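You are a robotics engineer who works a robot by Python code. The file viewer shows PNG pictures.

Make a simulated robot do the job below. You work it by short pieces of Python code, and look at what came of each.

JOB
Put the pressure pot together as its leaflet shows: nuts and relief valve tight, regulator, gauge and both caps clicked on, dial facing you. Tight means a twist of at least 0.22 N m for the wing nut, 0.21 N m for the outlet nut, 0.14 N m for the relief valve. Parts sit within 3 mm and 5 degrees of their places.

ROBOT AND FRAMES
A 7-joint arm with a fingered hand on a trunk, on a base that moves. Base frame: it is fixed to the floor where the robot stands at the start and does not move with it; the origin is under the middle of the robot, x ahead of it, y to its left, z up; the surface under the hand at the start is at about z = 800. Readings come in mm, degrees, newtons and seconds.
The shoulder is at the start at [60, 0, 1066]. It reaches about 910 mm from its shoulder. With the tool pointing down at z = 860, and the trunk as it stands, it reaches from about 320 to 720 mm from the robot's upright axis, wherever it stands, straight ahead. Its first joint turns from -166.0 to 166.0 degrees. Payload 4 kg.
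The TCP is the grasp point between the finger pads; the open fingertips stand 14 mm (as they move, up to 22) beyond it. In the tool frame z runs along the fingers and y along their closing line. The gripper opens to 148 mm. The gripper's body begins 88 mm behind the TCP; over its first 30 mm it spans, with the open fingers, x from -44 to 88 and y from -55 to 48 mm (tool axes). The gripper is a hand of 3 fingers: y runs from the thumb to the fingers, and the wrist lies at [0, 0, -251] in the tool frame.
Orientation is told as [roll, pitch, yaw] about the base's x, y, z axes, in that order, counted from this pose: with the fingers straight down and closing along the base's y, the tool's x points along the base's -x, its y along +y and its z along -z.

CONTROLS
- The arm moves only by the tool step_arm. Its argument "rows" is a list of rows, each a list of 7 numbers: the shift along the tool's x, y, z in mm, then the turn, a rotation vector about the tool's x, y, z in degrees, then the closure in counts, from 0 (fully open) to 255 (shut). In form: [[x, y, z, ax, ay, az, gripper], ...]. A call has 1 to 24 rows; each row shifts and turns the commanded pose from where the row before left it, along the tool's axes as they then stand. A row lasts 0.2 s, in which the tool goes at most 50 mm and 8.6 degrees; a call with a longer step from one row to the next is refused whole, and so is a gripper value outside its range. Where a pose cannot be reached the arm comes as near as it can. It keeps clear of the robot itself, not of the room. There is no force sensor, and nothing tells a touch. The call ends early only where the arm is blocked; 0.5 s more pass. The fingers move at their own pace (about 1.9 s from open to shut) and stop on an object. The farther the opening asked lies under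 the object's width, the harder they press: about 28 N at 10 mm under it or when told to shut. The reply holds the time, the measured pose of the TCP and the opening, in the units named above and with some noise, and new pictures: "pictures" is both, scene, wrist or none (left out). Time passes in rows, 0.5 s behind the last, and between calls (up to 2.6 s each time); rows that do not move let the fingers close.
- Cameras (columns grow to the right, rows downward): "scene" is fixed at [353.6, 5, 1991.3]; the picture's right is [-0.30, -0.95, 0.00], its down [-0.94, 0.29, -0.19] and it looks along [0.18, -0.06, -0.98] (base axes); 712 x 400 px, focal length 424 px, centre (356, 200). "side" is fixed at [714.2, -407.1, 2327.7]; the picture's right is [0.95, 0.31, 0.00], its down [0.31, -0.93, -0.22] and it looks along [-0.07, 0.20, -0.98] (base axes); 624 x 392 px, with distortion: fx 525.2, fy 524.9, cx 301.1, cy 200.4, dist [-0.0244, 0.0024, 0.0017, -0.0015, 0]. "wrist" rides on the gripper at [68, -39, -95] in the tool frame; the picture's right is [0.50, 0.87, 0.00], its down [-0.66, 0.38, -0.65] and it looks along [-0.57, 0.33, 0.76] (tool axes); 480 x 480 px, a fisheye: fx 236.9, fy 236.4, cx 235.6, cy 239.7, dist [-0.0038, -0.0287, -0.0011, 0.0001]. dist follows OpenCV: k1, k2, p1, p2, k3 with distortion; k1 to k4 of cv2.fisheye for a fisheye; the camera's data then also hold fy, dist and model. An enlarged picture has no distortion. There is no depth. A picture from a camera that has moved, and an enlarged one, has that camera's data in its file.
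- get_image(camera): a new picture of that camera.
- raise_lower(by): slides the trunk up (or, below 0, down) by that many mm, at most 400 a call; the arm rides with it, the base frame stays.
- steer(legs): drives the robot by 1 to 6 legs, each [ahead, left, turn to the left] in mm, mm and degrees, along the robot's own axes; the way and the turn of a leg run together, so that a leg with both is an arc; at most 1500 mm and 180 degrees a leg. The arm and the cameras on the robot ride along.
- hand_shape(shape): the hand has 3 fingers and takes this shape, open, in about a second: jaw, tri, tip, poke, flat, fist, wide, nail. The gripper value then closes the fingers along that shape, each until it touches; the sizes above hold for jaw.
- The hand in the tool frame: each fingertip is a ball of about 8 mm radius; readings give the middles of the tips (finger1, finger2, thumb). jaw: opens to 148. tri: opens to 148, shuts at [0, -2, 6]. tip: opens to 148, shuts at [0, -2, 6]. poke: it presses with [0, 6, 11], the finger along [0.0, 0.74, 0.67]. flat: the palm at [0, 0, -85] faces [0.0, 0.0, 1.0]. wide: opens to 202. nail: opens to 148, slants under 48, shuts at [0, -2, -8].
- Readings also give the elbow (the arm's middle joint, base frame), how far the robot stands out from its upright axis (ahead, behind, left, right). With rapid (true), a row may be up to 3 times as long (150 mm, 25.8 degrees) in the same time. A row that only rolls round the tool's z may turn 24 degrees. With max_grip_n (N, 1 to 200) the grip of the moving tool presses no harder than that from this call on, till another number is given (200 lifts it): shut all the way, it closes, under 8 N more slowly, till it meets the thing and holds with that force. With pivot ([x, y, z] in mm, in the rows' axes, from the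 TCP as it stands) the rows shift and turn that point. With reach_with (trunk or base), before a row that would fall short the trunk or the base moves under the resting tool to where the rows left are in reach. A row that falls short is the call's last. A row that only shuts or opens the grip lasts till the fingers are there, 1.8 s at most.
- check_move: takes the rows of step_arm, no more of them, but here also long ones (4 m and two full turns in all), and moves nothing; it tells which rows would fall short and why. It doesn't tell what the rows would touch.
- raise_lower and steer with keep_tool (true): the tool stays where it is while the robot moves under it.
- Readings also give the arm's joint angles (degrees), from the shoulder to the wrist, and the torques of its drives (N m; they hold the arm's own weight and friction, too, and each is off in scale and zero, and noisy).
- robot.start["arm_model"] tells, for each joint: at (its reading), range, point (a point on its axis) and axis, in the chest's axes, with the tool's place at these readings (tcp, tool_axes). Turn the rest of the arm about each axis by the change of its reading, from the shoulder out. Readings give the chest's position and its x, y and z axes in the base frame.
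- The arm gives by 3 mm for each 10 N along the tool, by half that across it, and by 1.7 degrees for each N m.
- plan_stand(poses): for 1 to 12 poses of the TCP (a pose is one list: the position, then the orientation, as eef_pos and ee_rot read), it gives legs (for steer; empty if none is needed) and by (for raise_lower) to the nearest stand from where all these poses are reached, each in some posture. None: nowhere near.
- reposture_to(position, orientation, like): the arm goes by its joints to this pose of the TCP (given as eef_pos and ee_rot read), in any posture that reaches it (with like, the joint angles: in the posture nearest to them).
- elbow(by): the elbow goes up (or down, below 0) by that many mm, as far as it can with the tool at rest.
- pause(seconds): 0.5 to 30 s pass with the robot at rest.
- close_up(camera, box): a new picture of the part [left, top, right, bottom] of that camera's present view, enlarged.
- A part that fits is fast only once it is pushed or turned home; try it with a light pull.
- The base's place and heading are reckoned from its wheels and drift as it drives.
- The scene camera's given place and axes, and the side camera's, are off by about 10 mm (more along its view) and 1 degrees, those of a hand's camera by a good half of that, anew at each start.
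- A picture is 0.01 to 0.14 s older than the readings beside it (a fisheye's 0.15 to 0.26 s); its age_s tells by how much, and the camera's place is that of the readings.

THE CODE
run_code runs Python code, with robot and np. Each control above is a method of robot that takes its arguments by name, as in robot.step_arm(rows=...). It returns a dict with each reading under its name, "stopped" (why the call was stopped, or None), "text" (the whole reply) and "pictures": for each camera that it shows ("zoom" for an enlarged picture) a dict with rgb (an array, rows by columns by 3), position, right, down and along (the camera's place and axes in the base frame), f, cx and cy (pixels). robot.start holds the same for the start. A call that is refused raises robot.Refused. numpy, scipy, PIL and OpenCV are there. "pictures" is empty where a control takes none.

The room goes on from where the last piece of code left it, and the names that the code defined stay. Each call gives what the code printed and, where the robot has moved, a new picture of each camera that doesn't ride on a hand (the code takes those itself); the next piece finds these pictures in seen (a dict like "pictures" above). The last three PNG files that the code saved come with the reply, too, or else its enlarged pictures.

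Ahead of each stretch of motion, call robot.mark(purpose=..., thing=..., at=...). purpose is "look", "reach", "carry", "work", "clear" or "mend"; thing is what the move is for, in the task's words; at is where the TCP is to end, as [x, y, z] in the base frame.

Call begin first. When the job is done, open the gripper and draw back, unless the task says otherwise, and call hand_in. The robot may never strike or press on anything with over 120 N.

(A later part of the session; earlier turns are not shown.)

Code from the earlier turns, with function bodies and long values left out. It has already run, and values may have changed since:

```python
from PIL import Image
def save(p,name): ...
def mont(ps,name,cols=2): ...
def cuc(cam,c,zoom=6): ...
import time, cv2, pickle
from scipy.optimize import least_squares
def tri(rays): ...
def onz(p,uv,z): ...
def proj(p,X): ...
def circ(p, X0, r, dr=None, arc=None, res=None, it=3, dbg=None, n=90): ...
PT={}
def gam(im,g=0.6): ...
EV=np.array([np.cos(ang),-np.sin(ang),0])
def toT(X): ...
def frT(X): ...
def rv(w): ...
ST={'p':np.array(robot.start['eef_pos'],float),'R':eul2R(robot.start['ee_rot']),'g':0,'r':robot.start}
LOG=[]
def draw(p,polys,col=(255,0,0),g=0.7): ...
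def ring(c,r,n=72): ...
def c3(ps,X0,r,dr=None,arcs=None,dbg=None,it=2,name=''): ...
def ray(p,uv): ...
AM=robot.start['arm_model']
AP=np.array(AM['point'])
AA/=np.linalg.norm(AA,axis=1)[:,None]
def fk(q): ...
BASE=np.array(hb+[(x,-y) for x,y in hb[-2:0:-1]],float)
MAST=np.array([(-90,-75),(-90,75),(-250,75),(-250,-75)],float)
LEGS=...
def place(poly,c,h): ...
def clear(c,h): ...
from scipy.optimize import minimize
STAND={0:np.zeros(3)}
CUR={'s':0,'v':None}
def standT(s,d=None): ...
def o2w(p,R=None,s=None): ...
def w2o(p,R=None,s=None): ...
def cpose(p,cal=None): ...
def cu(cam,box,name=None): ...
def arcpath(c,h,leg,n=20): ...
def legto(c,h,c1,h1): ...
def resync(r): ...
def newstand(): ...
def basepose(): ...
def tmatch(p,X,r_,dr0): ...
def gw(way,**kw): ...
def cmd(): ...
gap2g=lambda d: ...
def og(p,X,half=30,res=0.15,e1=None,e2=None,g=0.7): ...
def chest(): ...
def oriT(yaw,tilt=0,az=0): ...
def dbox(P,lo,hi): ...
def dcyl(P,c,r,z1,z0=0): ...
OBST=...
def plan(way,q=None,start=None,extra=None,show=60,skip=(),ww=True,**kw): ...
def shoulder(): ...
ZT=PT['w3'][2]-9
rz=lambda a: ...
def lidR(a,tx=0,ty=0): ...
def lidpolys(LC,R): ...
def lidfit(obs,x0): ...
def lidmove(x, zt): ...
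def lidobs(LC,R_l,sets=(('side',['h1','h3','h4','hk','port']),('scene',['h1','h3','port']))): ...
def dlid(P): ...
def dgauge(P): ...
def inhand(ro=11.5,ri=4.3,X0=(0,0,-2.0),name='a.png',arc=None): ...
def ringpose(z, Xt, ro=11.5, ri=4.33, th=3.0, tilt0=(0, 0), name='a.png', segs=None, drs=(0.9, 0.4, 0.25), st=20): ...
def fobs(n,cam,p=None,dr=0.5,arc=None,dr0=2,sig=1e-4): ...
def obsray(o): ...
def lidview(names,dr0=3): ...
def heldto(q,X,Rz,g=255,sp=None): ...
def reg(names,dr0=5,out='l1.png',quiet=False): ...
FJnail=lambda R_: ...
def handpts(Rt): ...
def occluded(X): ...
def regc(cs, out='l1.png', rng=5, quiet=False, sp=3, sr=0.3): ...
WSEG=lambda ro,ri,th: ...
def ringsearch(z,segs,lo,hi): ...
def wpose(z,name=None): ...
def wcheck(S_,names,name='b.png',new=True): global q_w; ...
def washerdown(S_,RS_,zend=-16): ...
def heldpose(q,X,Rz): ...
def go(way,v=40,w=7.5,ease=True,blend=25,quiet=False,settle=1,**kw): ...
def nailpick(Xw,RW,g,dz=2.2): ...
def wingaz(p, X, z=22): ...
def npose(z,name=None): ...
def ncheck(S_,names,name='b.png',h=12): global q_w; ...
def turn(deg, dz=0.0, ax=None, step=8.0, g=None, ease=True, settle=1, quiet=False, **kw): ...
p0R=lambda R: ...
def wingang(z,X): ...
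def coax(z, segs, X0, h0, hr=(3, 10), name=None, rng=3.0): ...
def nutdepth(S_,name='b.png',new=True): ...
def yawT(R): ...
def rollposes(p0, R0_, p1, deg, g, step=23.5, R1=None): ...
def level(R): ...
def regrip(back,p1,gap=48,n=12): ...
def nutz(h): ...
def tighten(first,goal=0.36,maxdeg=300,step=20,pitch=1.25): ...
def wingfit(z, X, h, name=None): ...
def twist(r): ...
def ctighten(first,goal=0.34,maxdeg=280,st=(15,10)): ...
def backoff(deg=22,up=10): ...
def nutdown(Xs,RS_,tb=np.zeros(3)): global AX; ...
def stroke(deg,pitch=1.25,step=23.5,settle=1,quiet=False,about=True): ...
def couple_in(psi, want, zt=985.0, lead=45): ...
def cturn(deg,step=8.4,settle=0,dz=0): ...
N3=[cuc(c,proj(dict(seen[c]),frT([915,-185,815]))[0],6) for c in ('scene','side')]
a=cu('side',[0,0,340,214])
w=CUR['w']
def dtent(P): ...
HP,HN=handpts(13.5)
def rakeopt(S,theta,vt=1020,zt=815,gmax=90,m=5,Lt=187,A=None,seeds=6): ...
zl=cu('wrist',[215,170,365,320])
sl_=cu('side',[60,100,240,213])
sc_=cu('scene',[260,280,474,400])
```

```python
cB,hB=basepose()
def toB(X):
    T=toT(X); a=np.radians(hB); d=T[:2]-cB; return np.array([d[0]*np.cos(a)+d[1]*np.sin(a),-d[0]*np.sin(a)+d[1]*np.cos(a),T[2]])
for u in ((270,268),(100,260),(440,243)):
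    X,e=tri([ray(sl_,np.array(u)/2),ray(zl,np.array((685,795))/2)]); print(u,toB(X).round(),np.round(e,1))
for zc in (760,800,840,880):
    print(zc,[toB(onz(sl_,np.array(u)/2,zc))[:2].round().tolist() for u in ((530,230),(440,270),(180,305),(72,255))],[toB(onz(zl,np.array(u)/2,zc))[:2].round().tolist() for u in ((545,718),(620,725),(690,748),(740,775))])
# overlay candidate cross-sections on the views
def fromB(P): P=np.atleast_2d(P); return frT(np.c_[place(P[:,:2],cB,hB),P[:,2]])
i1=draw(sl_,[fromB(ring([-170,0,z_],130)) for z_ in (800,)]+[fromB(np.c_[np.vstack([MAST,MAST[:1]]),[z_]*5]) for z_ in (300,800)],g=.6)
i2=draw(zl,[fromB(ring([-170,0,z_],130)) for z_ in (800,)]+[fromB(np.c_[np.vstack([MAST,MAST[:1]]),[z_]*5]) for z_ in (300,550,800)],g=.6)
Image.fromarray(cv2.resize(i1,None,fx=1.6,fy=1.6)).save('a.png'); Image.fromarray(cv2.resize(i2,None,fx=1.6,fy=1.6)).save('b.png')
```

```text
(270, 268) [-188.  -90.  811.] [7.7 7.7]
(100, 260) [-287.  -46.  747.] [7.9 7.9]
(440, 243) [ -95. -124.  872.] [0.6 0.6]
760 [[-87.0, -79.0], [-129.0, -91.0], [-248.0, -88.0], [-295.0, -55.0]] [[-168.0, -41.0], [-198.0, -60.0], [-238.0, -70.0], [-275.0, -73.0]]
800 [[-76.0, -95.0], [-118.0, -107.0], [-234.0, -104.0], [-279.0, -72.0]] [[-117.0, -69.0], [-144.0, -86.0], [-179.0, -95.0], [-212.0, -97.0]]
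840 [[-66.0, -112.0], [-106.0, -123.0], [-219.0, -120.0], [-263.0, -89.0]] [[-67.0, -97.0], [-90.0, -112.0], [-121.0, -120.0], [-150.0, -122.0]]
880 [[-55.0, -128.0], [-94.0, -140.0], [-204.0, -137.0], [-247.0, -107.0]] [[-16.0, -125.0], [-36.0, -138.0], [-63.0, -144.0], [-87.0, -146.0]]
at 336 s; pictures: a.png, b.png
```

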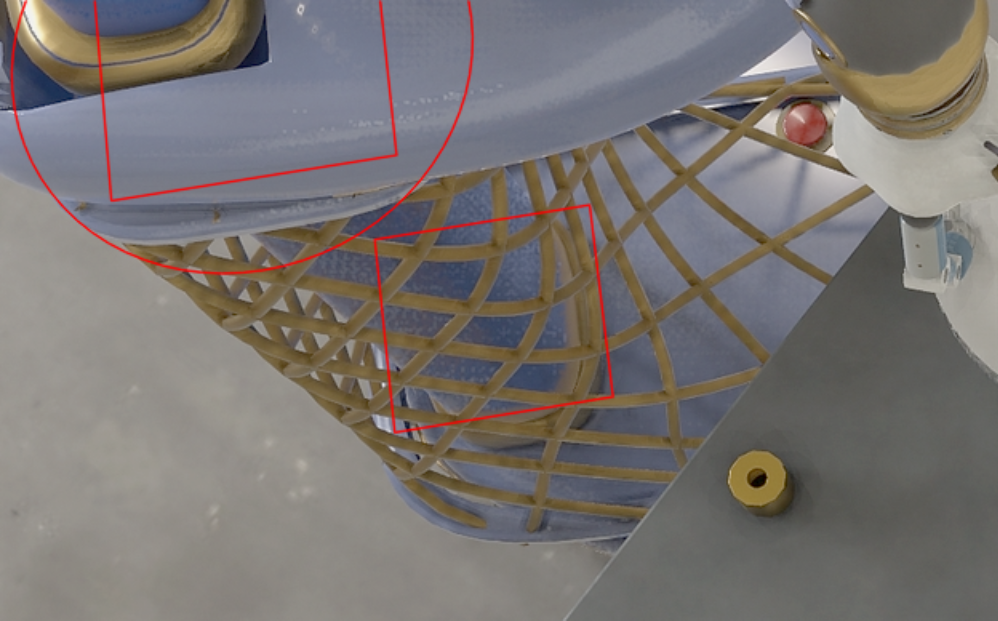

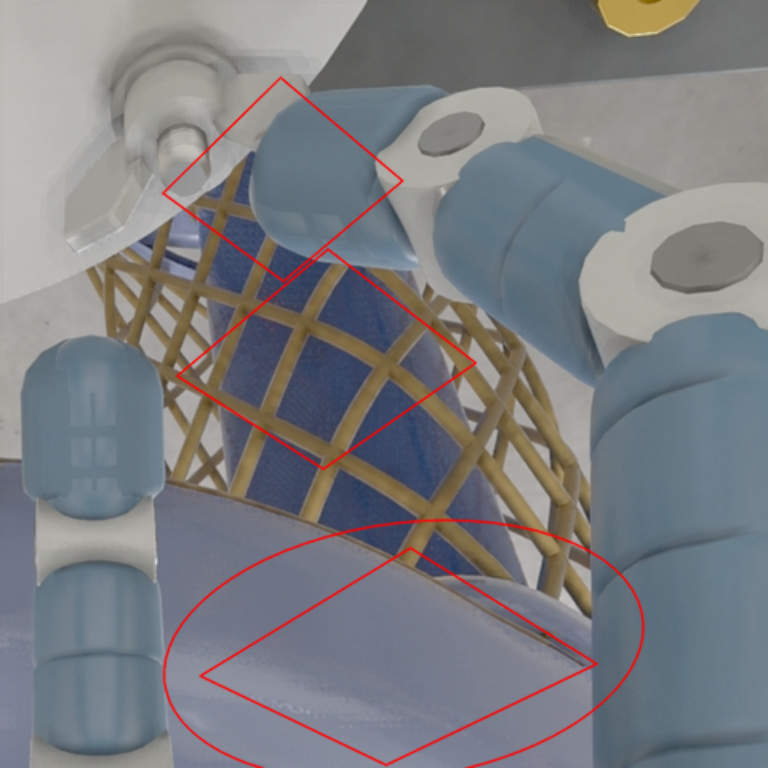

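```python
HP,HN=handpts(12.5)
def rakegeo(x,theta,vt,zt,Lt):
    # x: tip l, tube azimuth, hand azimuth, hand pitch, hand roll
    tip=np.array([vt,x[0],zt]); az=np.radians(x[1]); th=np.radians(theta); d=np.array([np.cos(az)*np.cos(th),np.sin(az)*np.cos(th),-np.sin(th)]); G=tip-Lt*d
    R=handR(*x[2:5]); return G-6*R[:,2],R,G,d,np.degrees(np.arccos(np.clip(d@R[:,2],-1,1)))
def handR(az,pitch,roll):
    # table axes; roll 0: the camera on top
    a,p=np.radians([az,pitch]); z_=np.array([np.cos(a)*np.cos(p),np.sin(a)*np.cos(p),-np.sin(p)]); up=np.array([0,0,1.])-z_*z_[2]; up/=np.linalg.norm(up)
    return rv(z_*roll)@np.stack([up,np.cross(z_,up),z_],1)@rv([0,0,30])
def rakeopt(S,theta,vt=1020,zt=815,gmax=90,m=4,Lt=188,rolls=(-90,-30,30,90),reach=660):
    best=None
    def con(x):
        P,R,G,d,g=rakegeo(x,theta,vt,zt,Lt); X=HP[:,:3]@R.T+P; W=P-251*R[:,2]; T=G+np.linspace(-8,Lt-30,12)[:,None]*d
        c=[(OBST[n](X)-HP[:,3]).min()-m for n in('box','tent','wall','table','tray')]+[(OBST[n](T)-8).min()-3 for n in('box','wall')]
        return np.array(c+[reach-np.linalg.norm(W-S),gmax-g])
    for ro in rolls:
        r=minimize(lambda x:-x[0],[90,86,62,theta,ro],constraints=[{'type':'ineq','fun':con}],bounds=[(-100,200),(70,105),(10,100),(-10,70),(-180,180)],method='SLSQP',options={'maxiter':80})
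        if con(r.x).min()>-0.5 and (best is None or r.x[0]>best[0][0]): best=(r.x,rakegeo(r.x,theta,vt,zt,Lt),con(r.x))
    return best
for S in ([392,-638,1095],[400,-638,1150],[429,-638,1150]):
    for th in (15,25,35):
        out=[]
        for gm in (8,15,22,40):
            b=rakeopt(np.array(S,float),th,gmax=gm); out.append(None if b is None else b[0].round().astype(int).tolist())
        print(S,th,out)
```

```text
[392, -638, 1095] 15 [[128, 83, 74, 16, 34], [141, 85, 69, 16, -94], [147, 87, 65, 19, 26], [152, 91, 58, 20, 21]]
[392, -638, 1095] 25 [[125, 82, 74, 22, -98], [134, 85, 69, 22, -96], [142, 88, 65, 19, 141], [145, 89, 62, 21, 19]]
[392, -638, 1095] 35 [[115, 79, 72, 30, -87], [126, 83, 68, 27, 29], [134, 86, 66, 21, -96], [138, 88, 61, 23, 142]]
[400, -638, 1150] 15 [[121, 81, 73, 17, 36], [133, 84, 69, 18, -90], [140, 86, 64, 19, -93], [147, 91, 53, 21, 22]]
[400, -638, 1150] 25 [[122, 82, 73, 23, 21], [131, 85, 69, 22, -95], [138, 87, 64, 21, -98], [144, 92, 52, 21, 17]]
[400, -638, 1150] 35 [[116, 79, 72, 30, -87], [126, 83, 67, 28, 28], [133, 86, 64, 23, -95], [137, 88, 60, 23, 22]]
[429, -638, 1150] 15 [[140, 84, 76, 17, -92], [149, 86, 71, 14, 146], [151, 88, 65, 17, 143], [153, 90, 60, 23, 22]]
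[429, -638, 1150] 25 [[138, 84, 76, 28, -96], [142, 86, 71, 20, 142], [144, 88, 64, 25, 19], [145, 89, 62, 22, 19]]
[429, -638, 1150] 35 [[135, 82, 74, 31, 26], [146, 85, 71, 26, 21], [148, 87, 66, 30, 19], [148, 87, 66, 30, 19]]
at 336 s; pictures: none, as the robot has not moved
```

```python
print([ (l['clock'],l['robot x, y, heading']) for i,l in enumerate(LOG) if 'robot x, y, heading' in l and i>0 and (np.abs(np.array(l['robot x, y, heading'])-LOG[i-1].get('robot x, y, heading',l['robot x, y, heading'])).max()>5 or (i+1<len(LOG) and np.abs(np.array(l['robot x, y, heading'])-LOG[i+1].get('robot x, y, heading',l['robot x, y, heading'])).max()>5))])
c,h=basepose(); route=[((15,-130),10),((10,-500),0),((90,-668),0),((215,-668),0)]; legs=[]
for c1,h1 in route:
    lg=legto(c,h,c1,h1); legs.append(lg); cl=np.array([clear(*x) for x in arcpath(c,h,lg)]); print(np.round(lg,1),cl.min(0).round(),cl[-1].round()); c,h=np.array(c1,float),h1
# wooden table's front edge and height
for l_ in (-150,-450,-700):
    X=frT([294,l_,798]); ims=[og(cuc(cm,proj(dict(seen[cm]),X)[0],6),X,30,0.25) for cm in ('scene','side')]; mont(ims,'e%d.png'%(-l_))
mont([np.asarray(Image.open('e%d.png'%k)) for k in (150,450,700)],'a.png',3)
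cB,hB=basepose(); S=toT(shoulder()); a=np.radians(hB+22); Ptr=frT([S[0]+340*np.cos(a),S[1]+340*np.sin(a),1090]); Rtr=oriT(hB+30)
Pc,Rc=cmd(); print(yawT(ST['R']))
way=[(Pc+[0,0,35],oriT(-190),gap2g(34),20),(frT([400,230,1085]),oriT(-60),gap2g(34)),(Ptr,Rtr,gap2g(34))]
plan(way,v=45,w=22)
```

```text
[(3.6, [1.4, -0.9, -0.2]), (5.9, [158.5, 215.8, 27.8]), (7.5, [261.3, 196.1, 27.8]), (95.3, [261.0, 196.2, 27.8]), (97.4, [78.3, 73.6, 27.8])]
[-143.4 -186.5  -35.2] [ 36.  85. 249.] [ 57. 169. 355.]
[ -37.3 -368.6  -10. ] [ 38. 169. 354.] [ 78. 450. 374.]
[  80. -168.    0.] [ 71. 450. 294.] [ 89. 566. 294.]
[125.   0.   0.] [ 33. 522. 169.] [ 33. 522. 169.]
145.0
rows 15 q end [-14.   2.   8. 121.  -0.  57. -98.] qmin [-14.  -5. -21. 121.  -1.  44. -98.] qmax [ 32.   2.   8. 135.   1.  57. 109.] {'pot': (43.6, 'thlink', 0), 'studs': (30.6, 'f2tip', 0)}
at 336 s; pictures: e450.png, e700.png, a.png
```

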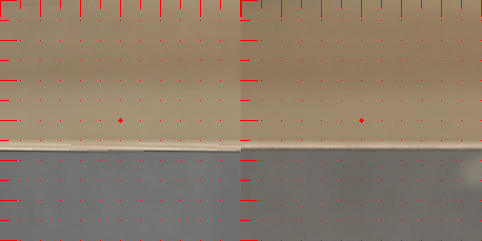

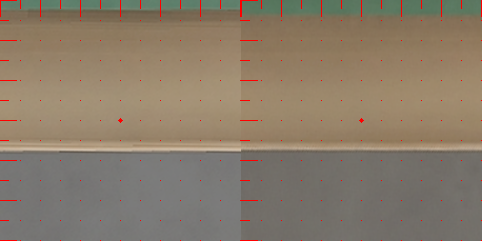

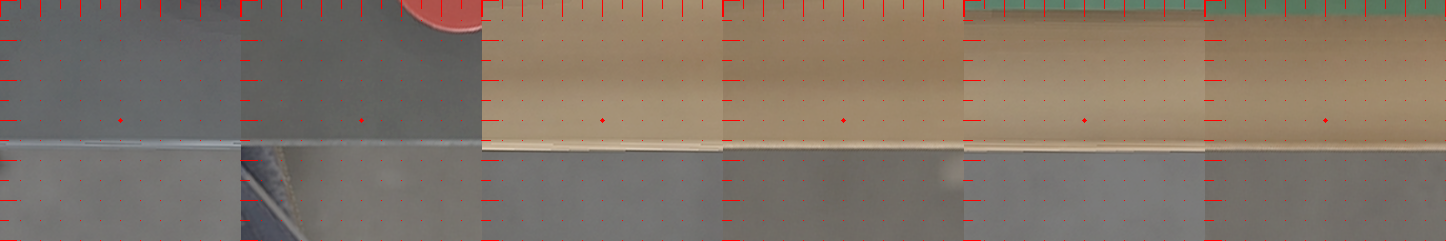

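```python
sc0=dict(seen['scene'])
for u,zz in (((577,105),800),((577,105),886),((619,5),1150),((572,48),800)): print(u,zz,toT(onz(sc0,u,zz)).round())
OBST['table']=lambda P:dbox(P,[286,-1500,740],[1047,1500,ZT])
a=np.radians(hB+32); Ptr=frT([S[0]+370*np.cos(a),S[1]+370*np.sin(a),1075])
way=[(Pc+[0,0,30]+EV*10,oriT(-195),gap2g(34),20),(frT([420,240,1065]),oriT(-70),gap2g(34)),(Ptr,Rtr,gap2g(34))]
plan(way,v=45,w=22)
```

```text
(577, 105) 800 [ 847. -548.  800.]
(577, 105) 886 [ 810. -501.  886.]
(619, 5) 1150 [ 932. -476. 1150.]
(572, 48) 800 [1033. -553.  800.]
rows 17 q end [-14.   8.  19. 117.  -3.  56. -85.] qmin [-14.  -2. -21. 117.  -3.  44. -85.] qmax [ 32.   8.  19. 135.   1.  56. 111.] {'pot': (40.7, 'thlink', 0), 'studs': (28.5, 'f2tip', 0)}
at 336 s; pictures: none, as the robot has not moved
```

```python
OBST['mailer']=lambda P:dbox(P,[840,-1000,700],[1040,-540,1060])
robot.mark(purpose='reach',thing='regulator',at=[float(v) for v in frT([953,-187,845])])
gw([(Pc+[0,0,60]+EV*25,oriT(-205),gap2g(44),20)],v=20,settle=0)
c,h=basepose(); legs=[]
for c1,h1 in route: legs.append(legto(c,h,c1,h1)); c,h=np.array(c1,float),h1
t0=ST['r']['clock']; r=robot.steer(legs=legs); resync(r); print(r['text']); newstand(); print(basepose(), r['clock']-t0)
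```

```text
t 337.5 pos [421.3, -27.6, 1076.6] rot [-0.1, 0.0, 137.6] err [-0.36  1.19 -0.1 ] [ 0.07 -0.07 -0.12] gap 43.5 q [31.7, -0.5, -20.9, 126.1, 0.0, 54.3, 107.8] tau [0.11, -5.58, -0.11, -6.89, 0.15, 0.05, -0.04] chest [79.0, 75.0, 1149.9]  
t 344.8 pos [186.3, -1002.9, 1077.7] rot [-0.1, 0.0, 93.6] err [0. 0. 0.] [0. 0. 0.] gap 43.6 q [31.7, -0.6, -20.9, 126.1, 0.0, 54.4, 107.9] tau [0.35, -5.89, -0.12, -6.71, -0.02, 0.02, 0.02] chest [13.1, -691.5, 1149.7]  
clock: 344.8
eef_pos: [186.3, -1002.9, 1077.7]
ee_rot: [-0.1, 0.0, 93.6]
finger_gap: 43.6
shape: jaw
fingertips: [[25.7, 14.5, 6.4], [-25.4, 14.7, 5.4], [-0.3, -29.6, 5.5]]
joint angles: [31.7, -0.6, -20.9, 126.1, 0.0, 54.4, 107.9]
joint torques: [0.35, -5.89, -0.12, -6.71, -0.02, 0.02, 0.02]
elbow: [80.5, -739.7, 1486.8]
trunk travel left (down, up): [-585.0, 5.0]
robot x, y, heading: [9.6, -690.6, -16.1]
stands out: [339.0, 339.0, 324.0, 328.0]
chest position: [13.1, -691.5, 1149.7]
chest axes: [[0.9612, -0.2758, -0.0002], [0.2758, 0.9612, -0.0001], [0.0003, 0.0, 1.0]]
(array([ 219.7 , -653.43]), np.float64(1.2667005207422872)) 7.300000000000011
at 345 s; pictures: scene, side
```

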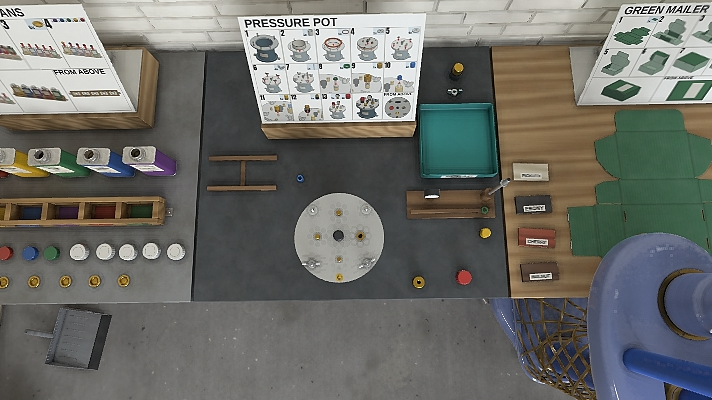

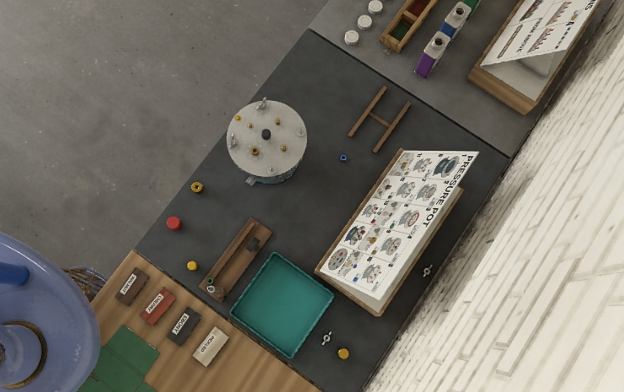

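```python
def scrW():
    cp,cR=o2w(*chest()); c0=np.array(robot.start['chest position'],float); R0c=np.array(robot.start['chest axes'],float).T
    return [cp+cR@R0c.T@(PT['scr%d'%i]-c0) for i in range(4)]
SW=scrW(); ims=[]; ZS={}
for cm in ('scene','side'):
    for i,X in enumerate(SW):
        uv=proj(dict(seen[cm]),X)[0]; W_,H_={'scene':(712,400),'side':(624,392)}[cm]
        if 0<uv[0]<W_ and 0<uv[1]<H_: ZS[cm,i]=cuc(cm,uv,6); ims.append(og(ZS[cm,i],X,25,0.125))
print(list(ZS)); mont(ims,'a.png',4)
save(cu('scene',[470,250,712,386]),'b.png')
```

```text
[('scene', 0), ('scene', 1), ('scene', 3), ('side', 0), ('side', 1), ('side', 2), ('side', 3)]
at 345 s; pictures: a.png, b.png
```

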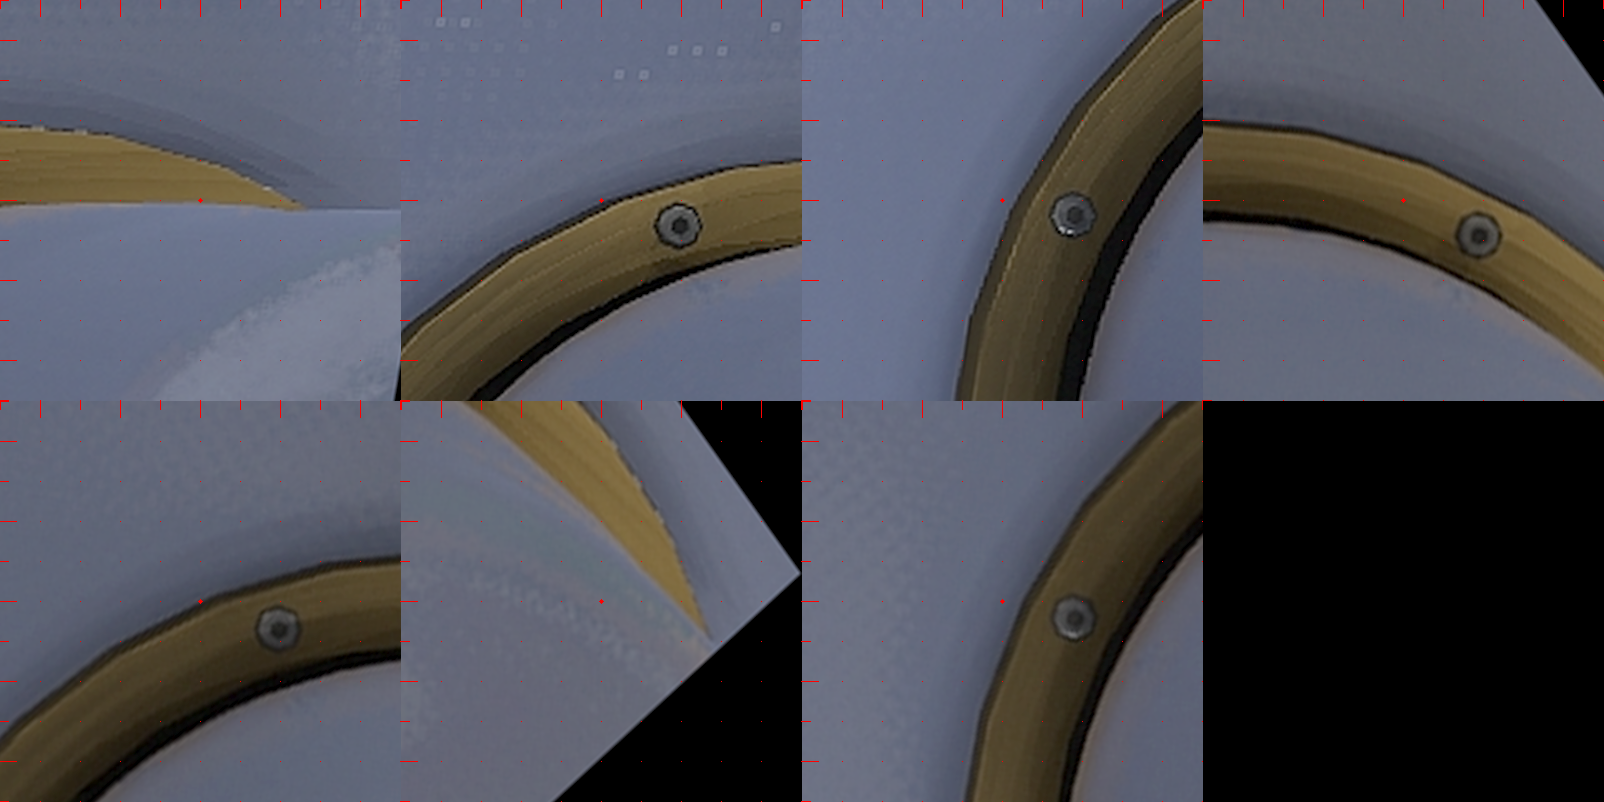

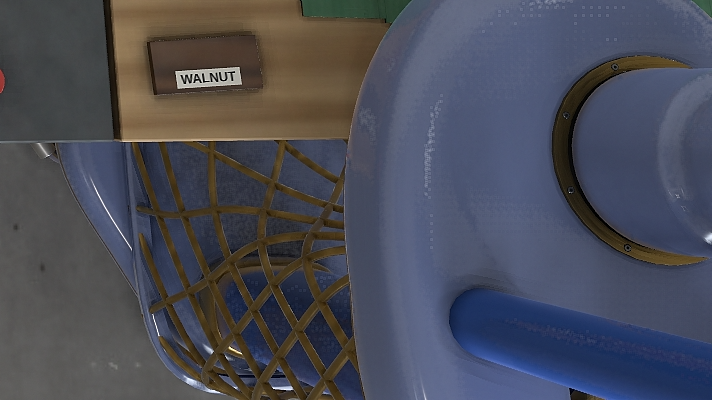

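```python
def locate(keys=None,dr0=14):
    SW=scrW(); A=[];B=[]; dbg=[]
    for cm in ('scene','side'):
        for i,X in enumerate(SW):
            if keys and (cm,i) not in keys: continue
            uv=proj(dict(seen[cm]),X)[0]; W_,H_={'scene':(712,400),'side':(624,392)}[cm]
            if not(0<uv[0]<W_ and 0<uv[1]<H_): continue
            p=cuc(cm,uv,6); Y=tmatch(p,X,2.7,dr0); c,rr,e=circ(p,Y,2.7,dr=0.5,dbg=dbg); print(cm,i,(c-X).round(1),round(rr,2),round(e,2))
            if e<0.1 and abs(rr-2.7)<0.35: A.append(w2o(X)); B.append(c)
    s=CUR['s']; f=lambda d:np.concatenate([(standT(s,d)[0]@a+standT(s,d)[1]-b)[:2] for a,b in zip(A,B)]+[[0.1*(d[2]-STAND[s][2])]])
    r=least_squares(f,STAND[s],loss='soft_l1',f_scale=0.3); STAND[s]=r.x; print(r.fun.round(2),basepose())
locate([('scene',1),('scene',3),('side',0),('side',1),('side',3)])
cB,hB=basepose(); print(clear(cB,hB))
p=cu('scene',[480,280,650,376]); 
Image.fromarray(cv2.resize(draw(p,[fromB(np.c_[np.vstack([BASE,BASE[:1]]),[z_]*(len(BASE)+1)]) for z_ in (120,)]+[frT(np.c_[np.vstack([LEGS[k],LEGS[k][:1]]),[0]*5]) for k in (0,1)]+[fromB(np.c_[np.vstack([MAST,MAST[:1]]),[300]*5])]),None,fx=1.8,fy=1.8,interpolation=cv2.INTER_CUBIC)).save('a.png')
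p=cu('side',[30,240,150,315]); Image.fromarray(cv2.resize(gam(p['rgb']),None,fx=1.5,fy=1.5,interpolation=cv2.INTER_CUBIC)).save('b.png')
```

```text
scene 1 [-5.5 -8.6  0. ] 2.52 0.26
scene 3 [-4.4 -7.9  0. ] 2.38 0.07
side 0 [-6.6 -7.9  0. ] 2.73 0.15
side 1 [-6.1 -8.3  0. ] 2.26 0.05
side 3 [-4.7 -7.9  0. ] 2.31 0.07
[-0. -0.  0.] (array([ 217.79, -662.23]), np.float64(1.2667005207423445))
(24.76686096712324, 516.1365190771963, np.float64(164.53340657471495))
at 345 s; pictures: a.png, b.png
```

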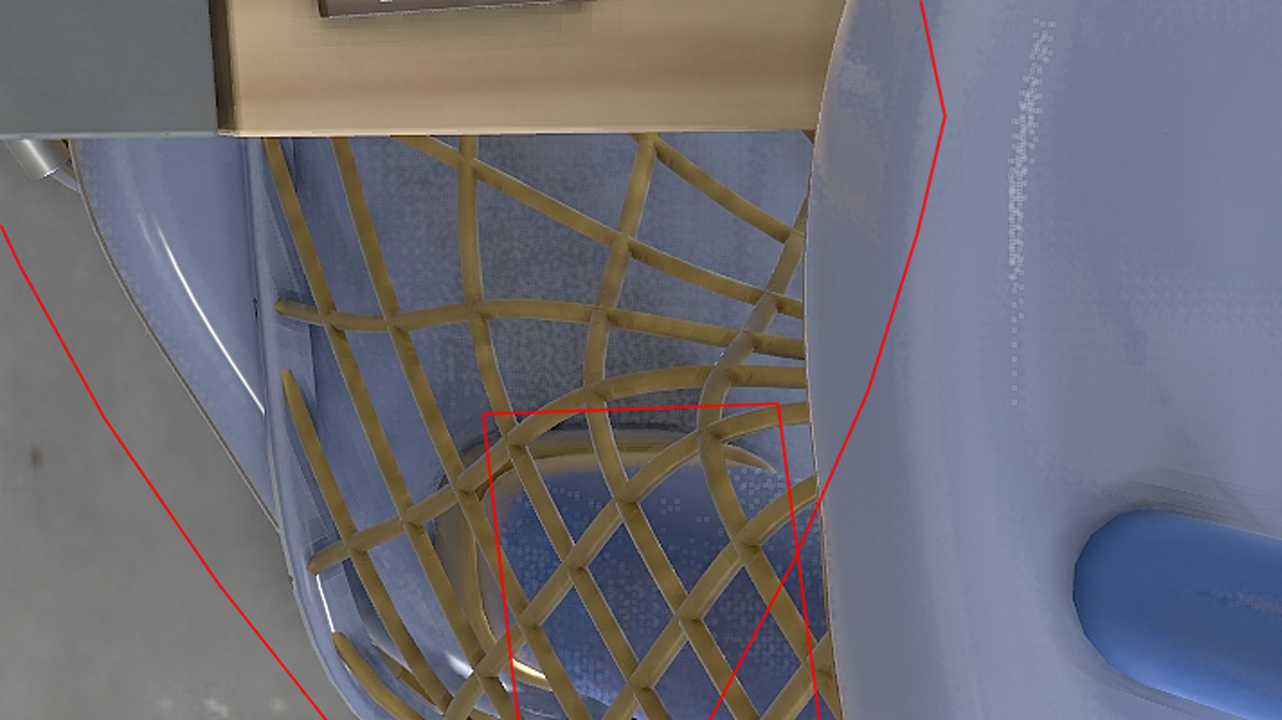

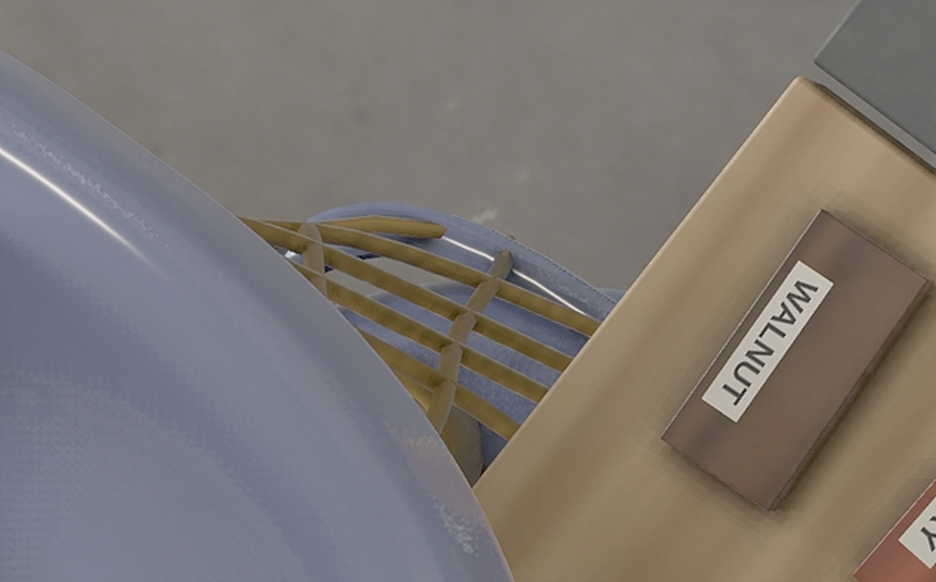

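```python
def locate(keys=None,dr0=14):
    SW=scrW(); A=[];B=[]; dbg=[]
    for cm in ('scene','side'):
        for i,X in enumerate(SW):
            if keys and (cm,i) not in keys: continue
            uv=proj(dict(seen[cm]),X)[0]; W_,H_={'scene':(712,400),'side':(624,392)}[cm]
            if not(0<uv[0]<W_ and 0<uv[1]<H_): continue
            p=cuc(cm,uv,6); Y=tmatch(p,X,2.4,dr0); c,rr,e=circ(p,Y,2.4,dr=0.3,dbg=dbg); print(cm,i,(c-X).round(1),round(rr,2),round(e,2))
            if e<0.16 and abs(rr-2.45)<0.35: A.append(w2o(X)); B.append(c)
    s=CUR['s']; f=lambda d:np.concatenate([(standT(s,d)[0]@a+standT(s,d)[1]-b)[:2] for a,b in zip(A,B)]+[[0.1*(d[2]-STAND[s][2])]])
    r=least_squares(f,STAND[s],loss='soft_l1',f_scale=0.3); STAND[s]=r.x; print(r.fun.round(2),basepose())
locate([('scene',1),('scene',3),('side',0),('side',1),('side',3)],4)
c,h=basepose(); lg=legto(c,h,(272,-664),0.); print(lg,np.array([clear(*x) for x in arcpath(c,h,lg)]).min(0))
t0=ST['r']['clock']; r=robot.steer(legs=[lg]); resync(r); newstand(); print(basepose(), r['clock']-t0, r['stopped']); print(r['text'][:300])
```

```text
scene 1 [-0.8  0.5  0. ] 2.26 0.19
scene 3 [ 0.  -0.1  0. ] 2.39 0.08
side 0 [-2.6  0.2  0. ] 3.06 0.08
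side 1 [-1.7 -0.5  0. ] 2.27 0.06
side 3 [-0.3  0.1  0. ] 2.33 0.09
[-0.22  0.13  0.06 -0.11  0.13 -0.02 -0.16] (array([ 215.79, -659.69]), np.float64(-0.2849414392938778))
[56.219943120782055, -4.166569004391685, 0.2849414392938778] [ 24.77 504.98 112.  ]
t 345.9 pos [241.1, -1021.8, 1077.7] rot [-0.2, 0.0, 93.8] err [0. 0. 0.] [0. 0. 0.] gap 43.6 q [31.7, -0.6, -20.9, 126.1, 0.0, 54.4, 107.9] tau [0.34, -5.81, -0.12, -6.45, 0.17, -0.16, -0.05] chest [64.6, -710.7, 1150.0]  
(array([ 270.57, -664.22]), np.float64(0.02514345288130025)) 1.099999999999966 None
clock: 345.9
eef_pos: [241.1, -1021.8, 1077.7]
ee_rot: [-0.2, 0.0, 93.8]
finger_gap: 43.6
shape: jaw
fingertips: [[25.7, 14.5, 6.4], [-25.4, 14.7, 5.4], [-0.3, -29.6, 5.5]]
joint angles: [31.7, -0.6, -20.9, 126.1, 0.0, 54.4, 107.9]
joint torques: [0.34, -5.81, -0.12, -6.45, 0.17, -0.16, -0.05]
elbow
at 346 s; pictures: scene, side, 973_zoom.png, 974_zoom.png, 975_zoom.png
```

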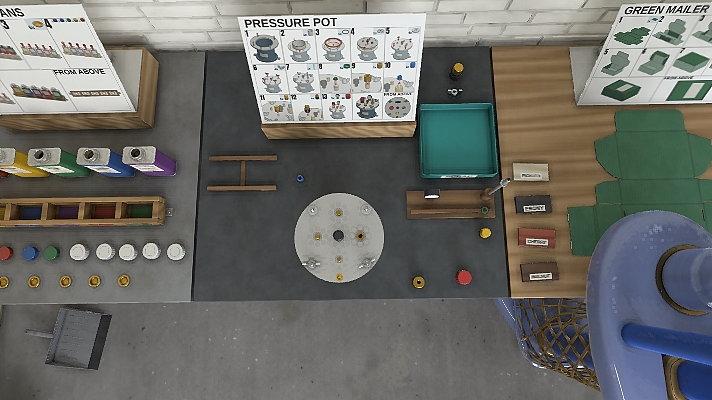

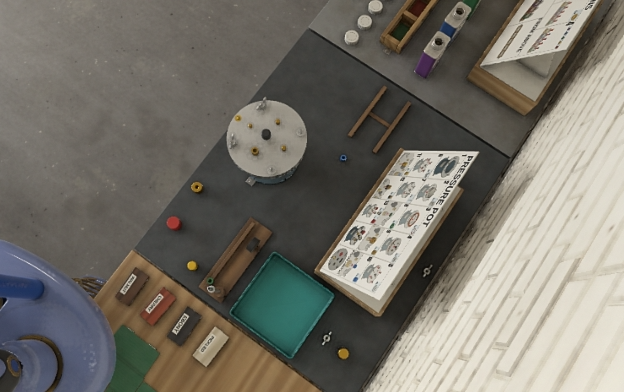

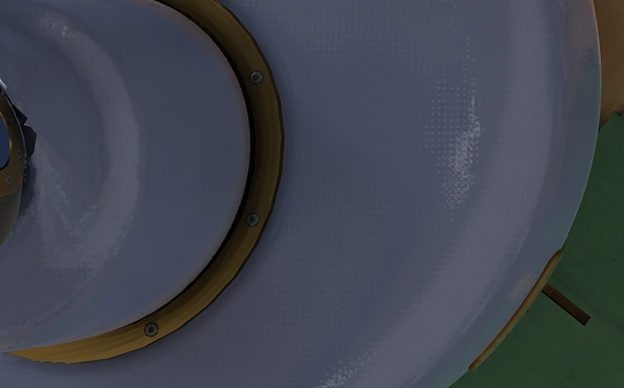

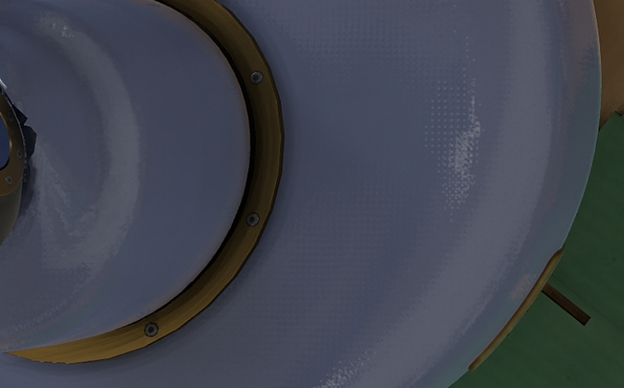

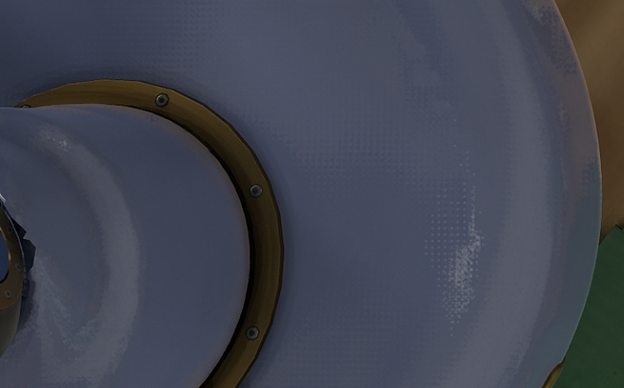

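```python
c,h=basepose(); lg=legto(c,h,(324,-660),0.); print(lg,np.array([clear(*x) for x in arcpath(c,h,lg)]).min(0))
t0=ST['r']['clock']; r=robot.steer(legs=[lg]); resync(r); newstand(); print(basepose(), r['clock']-t0, r['stopped'])
locate([('scene',1),('scene',3),('side',0),('side',1),('side',3)],5)
save(cu('scene',[490,270,650,360]),'a.png')
```

```text
[53.43414351816198, 4.205795725268753, -0.02514345288130025] [ 20.02 493.17  60.  ]
t 347.2 pos [293.9, -1032.6, 1077.2] rot [-0.2, -0.1, 93.8] err [0. 0. 0.] [0. 0. 0.] gap 43.6 q [31.7, -0.6, -20.9, 126.1, 0.0, 54.4, 107.9] tau [0.2, -5.88, -0.05, -6.7, -0.05, -0.01, 0.01] chest [118.7, -722.6, 1150.8]  
(array([ 325.87, -661.01]), np.float64(0.054273878702961485)) 1.3000000000000114 None
scene 1 [1.3 4.1 0. ] 2.17 0.19
scene 3 [1.  3.1 0. ] 2.37 0.07
side 3 [1.  2.5 0. ] 2.32 0.06
[-0.02 -0.27  0.02  0.27  0.  ] (array([ 326.  , -658.06]), np.float64(0.0542738787030251))
at 347 s; pictures: scene, side, a.png
```

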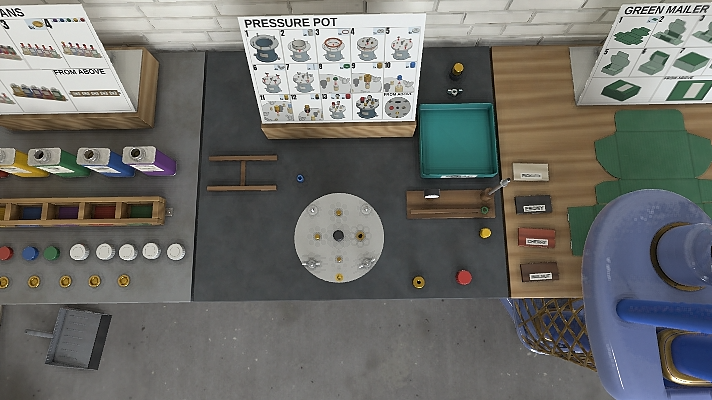

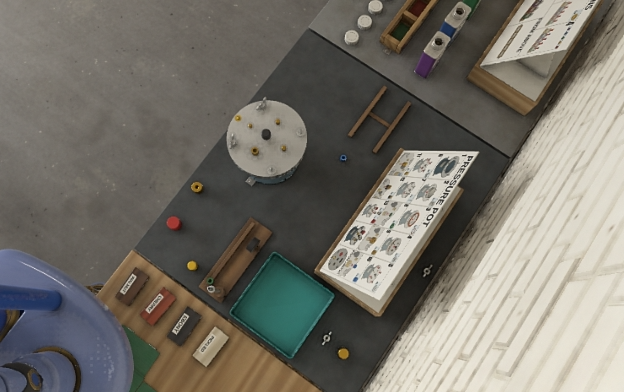

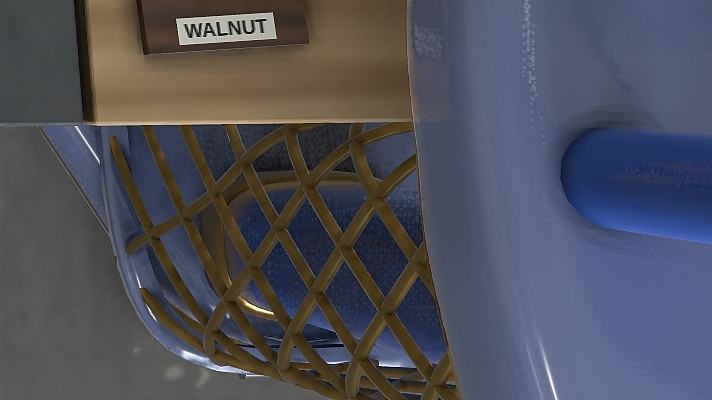

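```python
RGc=[cuc(c,proj(dict(seen[c]),frT([950,-187,830]))[0],6) for c in ('scene','side')]; dbg=[]
Xr,rr=c3(RGc,frT([952,-187,852]),12.7,dr=1.2,dbg=dbg,name='reg top',it=3)
PT['n3'],_=c3(N3,frT([891.8,-182.5,810.3]),4.3,dr=0.7,dbg=dbg,name='n3'); print([wingaz(p,PT['n3']) for p in N3])
p=RGc[0]; uv=proj(p,Xr-[0,0,25])[0]
im=draw(p,[ring(Xr,rr),ring(Xr-[0,0,22],14),ring(Xr-[0,0,22],16.3),ring(Xr*[1,1,0]+[0,0,798.3],16.3)]); x0,y0=int(uv[0]-90),int(uv[1]-90)
mont([cv2.resize(im[y0:y0+180,x0:x0+180],(720,720),interpolation=cv2.INTER_CUBIC),cv2.resize(gam(p['rgb'])[y0:y0+180,x0:x0+180],(720,720),interpolation=cv2.INTER_CUBIC)],'a.png'); mont(dbg,'b.png',4)
zs=[cuc(c,proj(dict(seen[c]),PT['sFR'])[0],6) for c in ('scene','side')]; print([wingaz(p,PT['sFR']-[0,0,9.2]) for p in zs])
mont([og(p,PT['sFR']+[0,0,0.8],30,0.12) for p in zs],'c.png')
```

```text
reg top [ 853.19 -458.43  849.69] T [ 949.99 -188.72  849.69] r [(np.float64(13.17), np.float64(0.24)), (np.float64(13.32), np.float64(0.22))] miss [0.02 0.02]
n3 [ 799.25 -435.56  810.18] T [ 891.72 -182.63  810.18] r [(np.float64(4.29), np.float64(0.0)), (np.float64(4.28), np.float64(0.0))] miss [0.04 0.04]
[np.float64(90.5), np.float64(92.0)]
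[np.float64(119.5), np.float64(119.0)]
at 347 s; pictures: a.png, b.png, c.png
```

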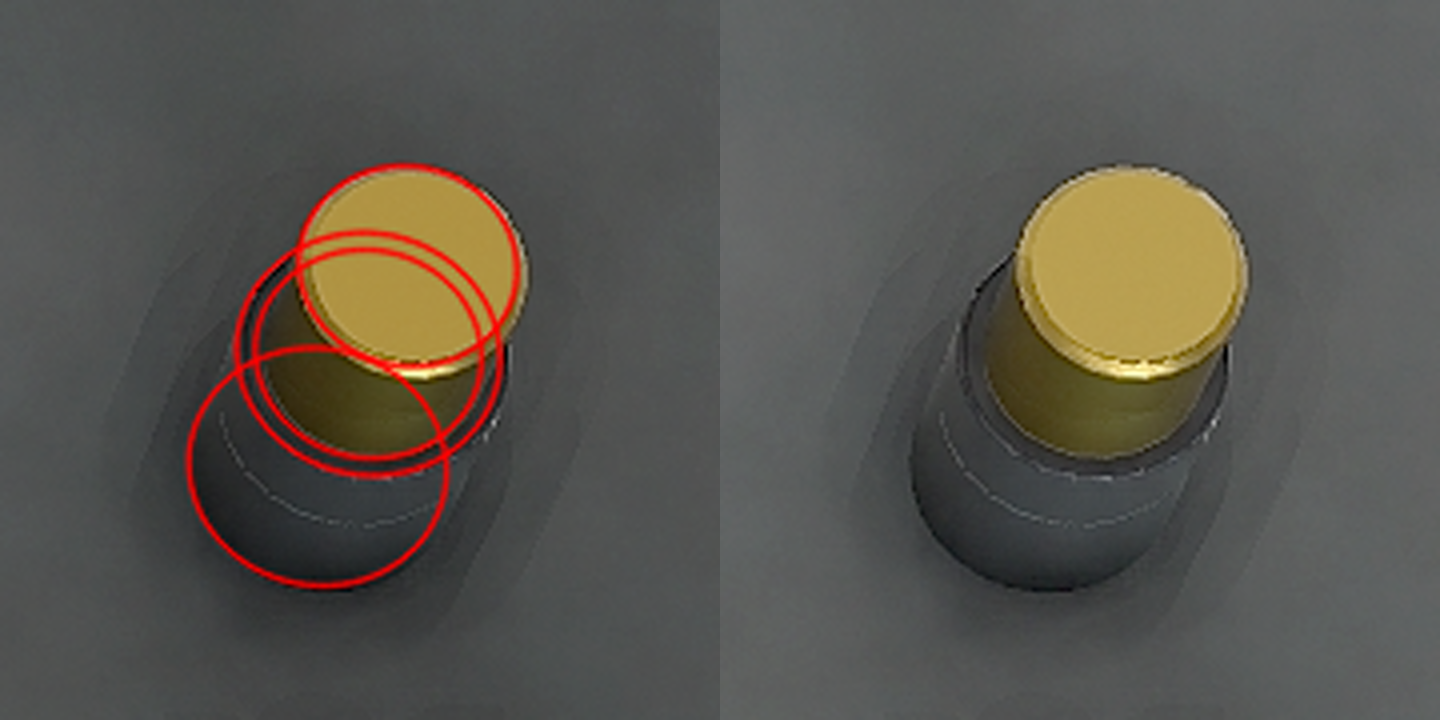

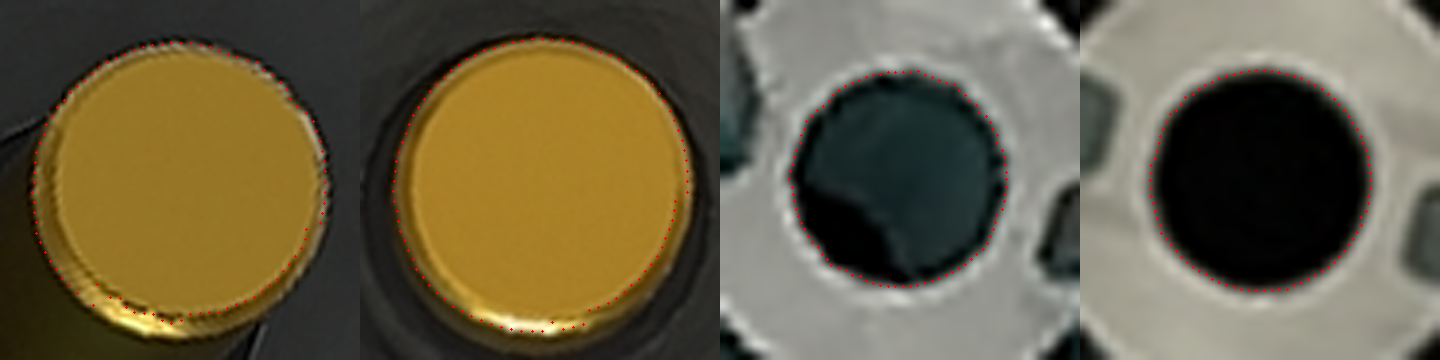

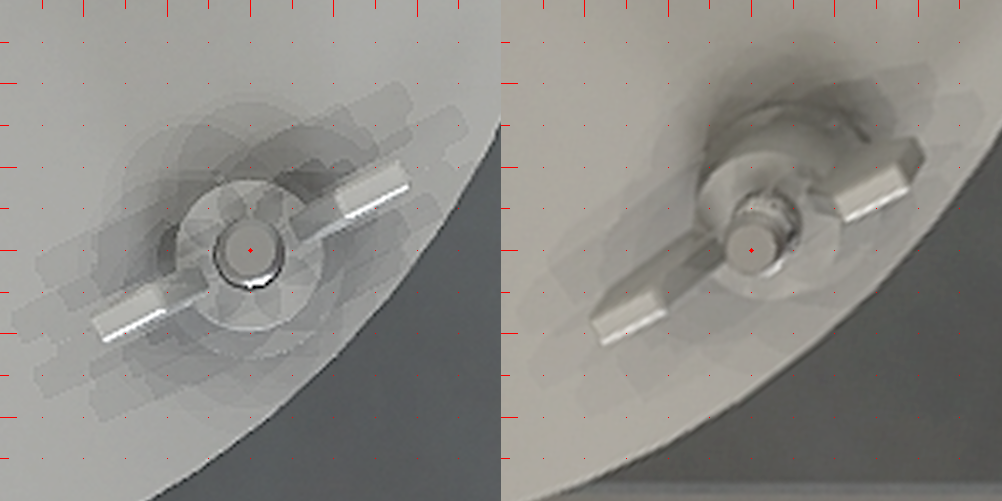

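```python
PT['reg']=frT([950.1,-189.1,850.3]); RG_=PT['reg']; RRg=oriT(10,20.5,40); print(toT(shoulder()))
OBST['reg']=lambda P:dcyl(P,toT(PT['reg'])[:2],16.5,PT['reg'][2]-22)
OBST['tray']=lambda P:dbox(P,[628,-278,700],[838,-64,836])
C=RG_-[0,0,11.3]; Pg=C-RRg@[0,0,6]; g=gap2g(48); zt_=RRg[:,2]
Pc,Rc=cmd(); print(toT(Pc),yawT(ST['R']))
way=[(frT([720,-650,1060]),oriT(-130,5,20),g),(frT([840,-360,980]),oriT(-40,14,35),g),(Pg-zt_*25+[0,0,55],RRg,g,35),(Pg-zt_*10+[0,0,24],RRg,g,12)]
ps,Q=plan(way+[(Pg,RRg,g)],v=45,w=8.4,show=40)
print(gw(way+[(Pg,RRg,g)],check=True))
```

```text
[ 386.   -658.   1150.77]
[ 578.66 -908.97 1077.2 ] 109.5249908892823
rows 37 q end [-34.  78.  18.  38. -22.  45. -52.] qmin [-34.  -6. -20.  38. -25.  34. -52.] qmax [ 30.  78.  21. 134.   2.  54. 106.] {'table': (27.1, 'f1tip', 36), 'mailer': (15.1, 'f2link', 20), 'reg': (7.8, 'thtip', 36)}
every row is in reach
fingertips at the last pose, as now bent (base frame): [[822.0, -422.0, 834.0], [871.0, -429.0, 849.0], [844.0, -470.0, 834.0]]
at 347 s; pictures: scene, side
```

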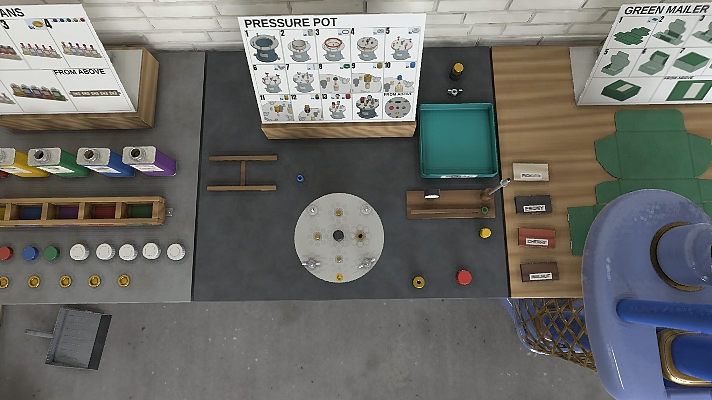

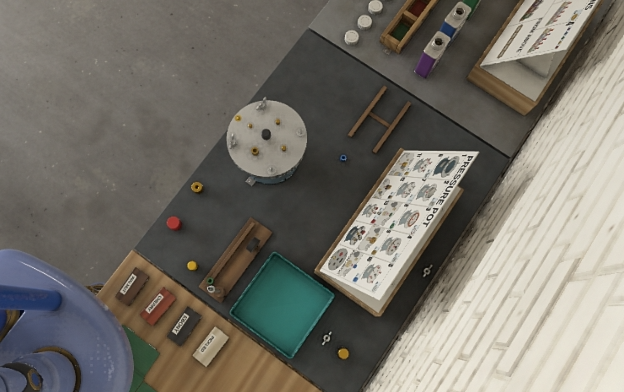

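```python
for q4 in (2,8,14,20,26,38):
    pts=fk([0,60,0,q4,0,30,0])[2]; print(q4,round(np.linalg.norm(pts[5]-pts[1]),1),end='; ')
for tl in (12,14,16,18):
    R_=oriT(10,tl,40); P_=C-R_@[0,0,6]; W_=P_-250.7*R_[:,2]; print(tl,round(np.linalg.norm(W_-shoulder()),1),gw([(frT([745,-540,1060]),oriT(-130,5,20),g),(frT([830,-340,980]),oriT(-40,12,35),g),(P_,R_,g)],check=True)[:110].replace('\n',' '))
```

```text
2 661.2; 8 663.5; 14 664.0; 20 662.7; 26 659.5; 38 647.8; 12 682.9 would fall short: row 3 (row 3: the arm is stretched; short by 21.0 mm and 4.0 degrees; no clear posture reach
14 674.4 would fall short: row 3 (row 3: the arm is stretched; short by 11.0 mm and 2.0 degrees; no clear posture reach
16 666.0 every row is in reach fingertips at the last pose, as now bent (base frame): [[822.0, -423.0, 835.0], [872.0, 
18 657.7 every row is in reach fingertips at the last pose, as now bent (base frame): [[822.0, -423.0, 834.0], [872.0,
at 347 s; pictures: scene, side
```

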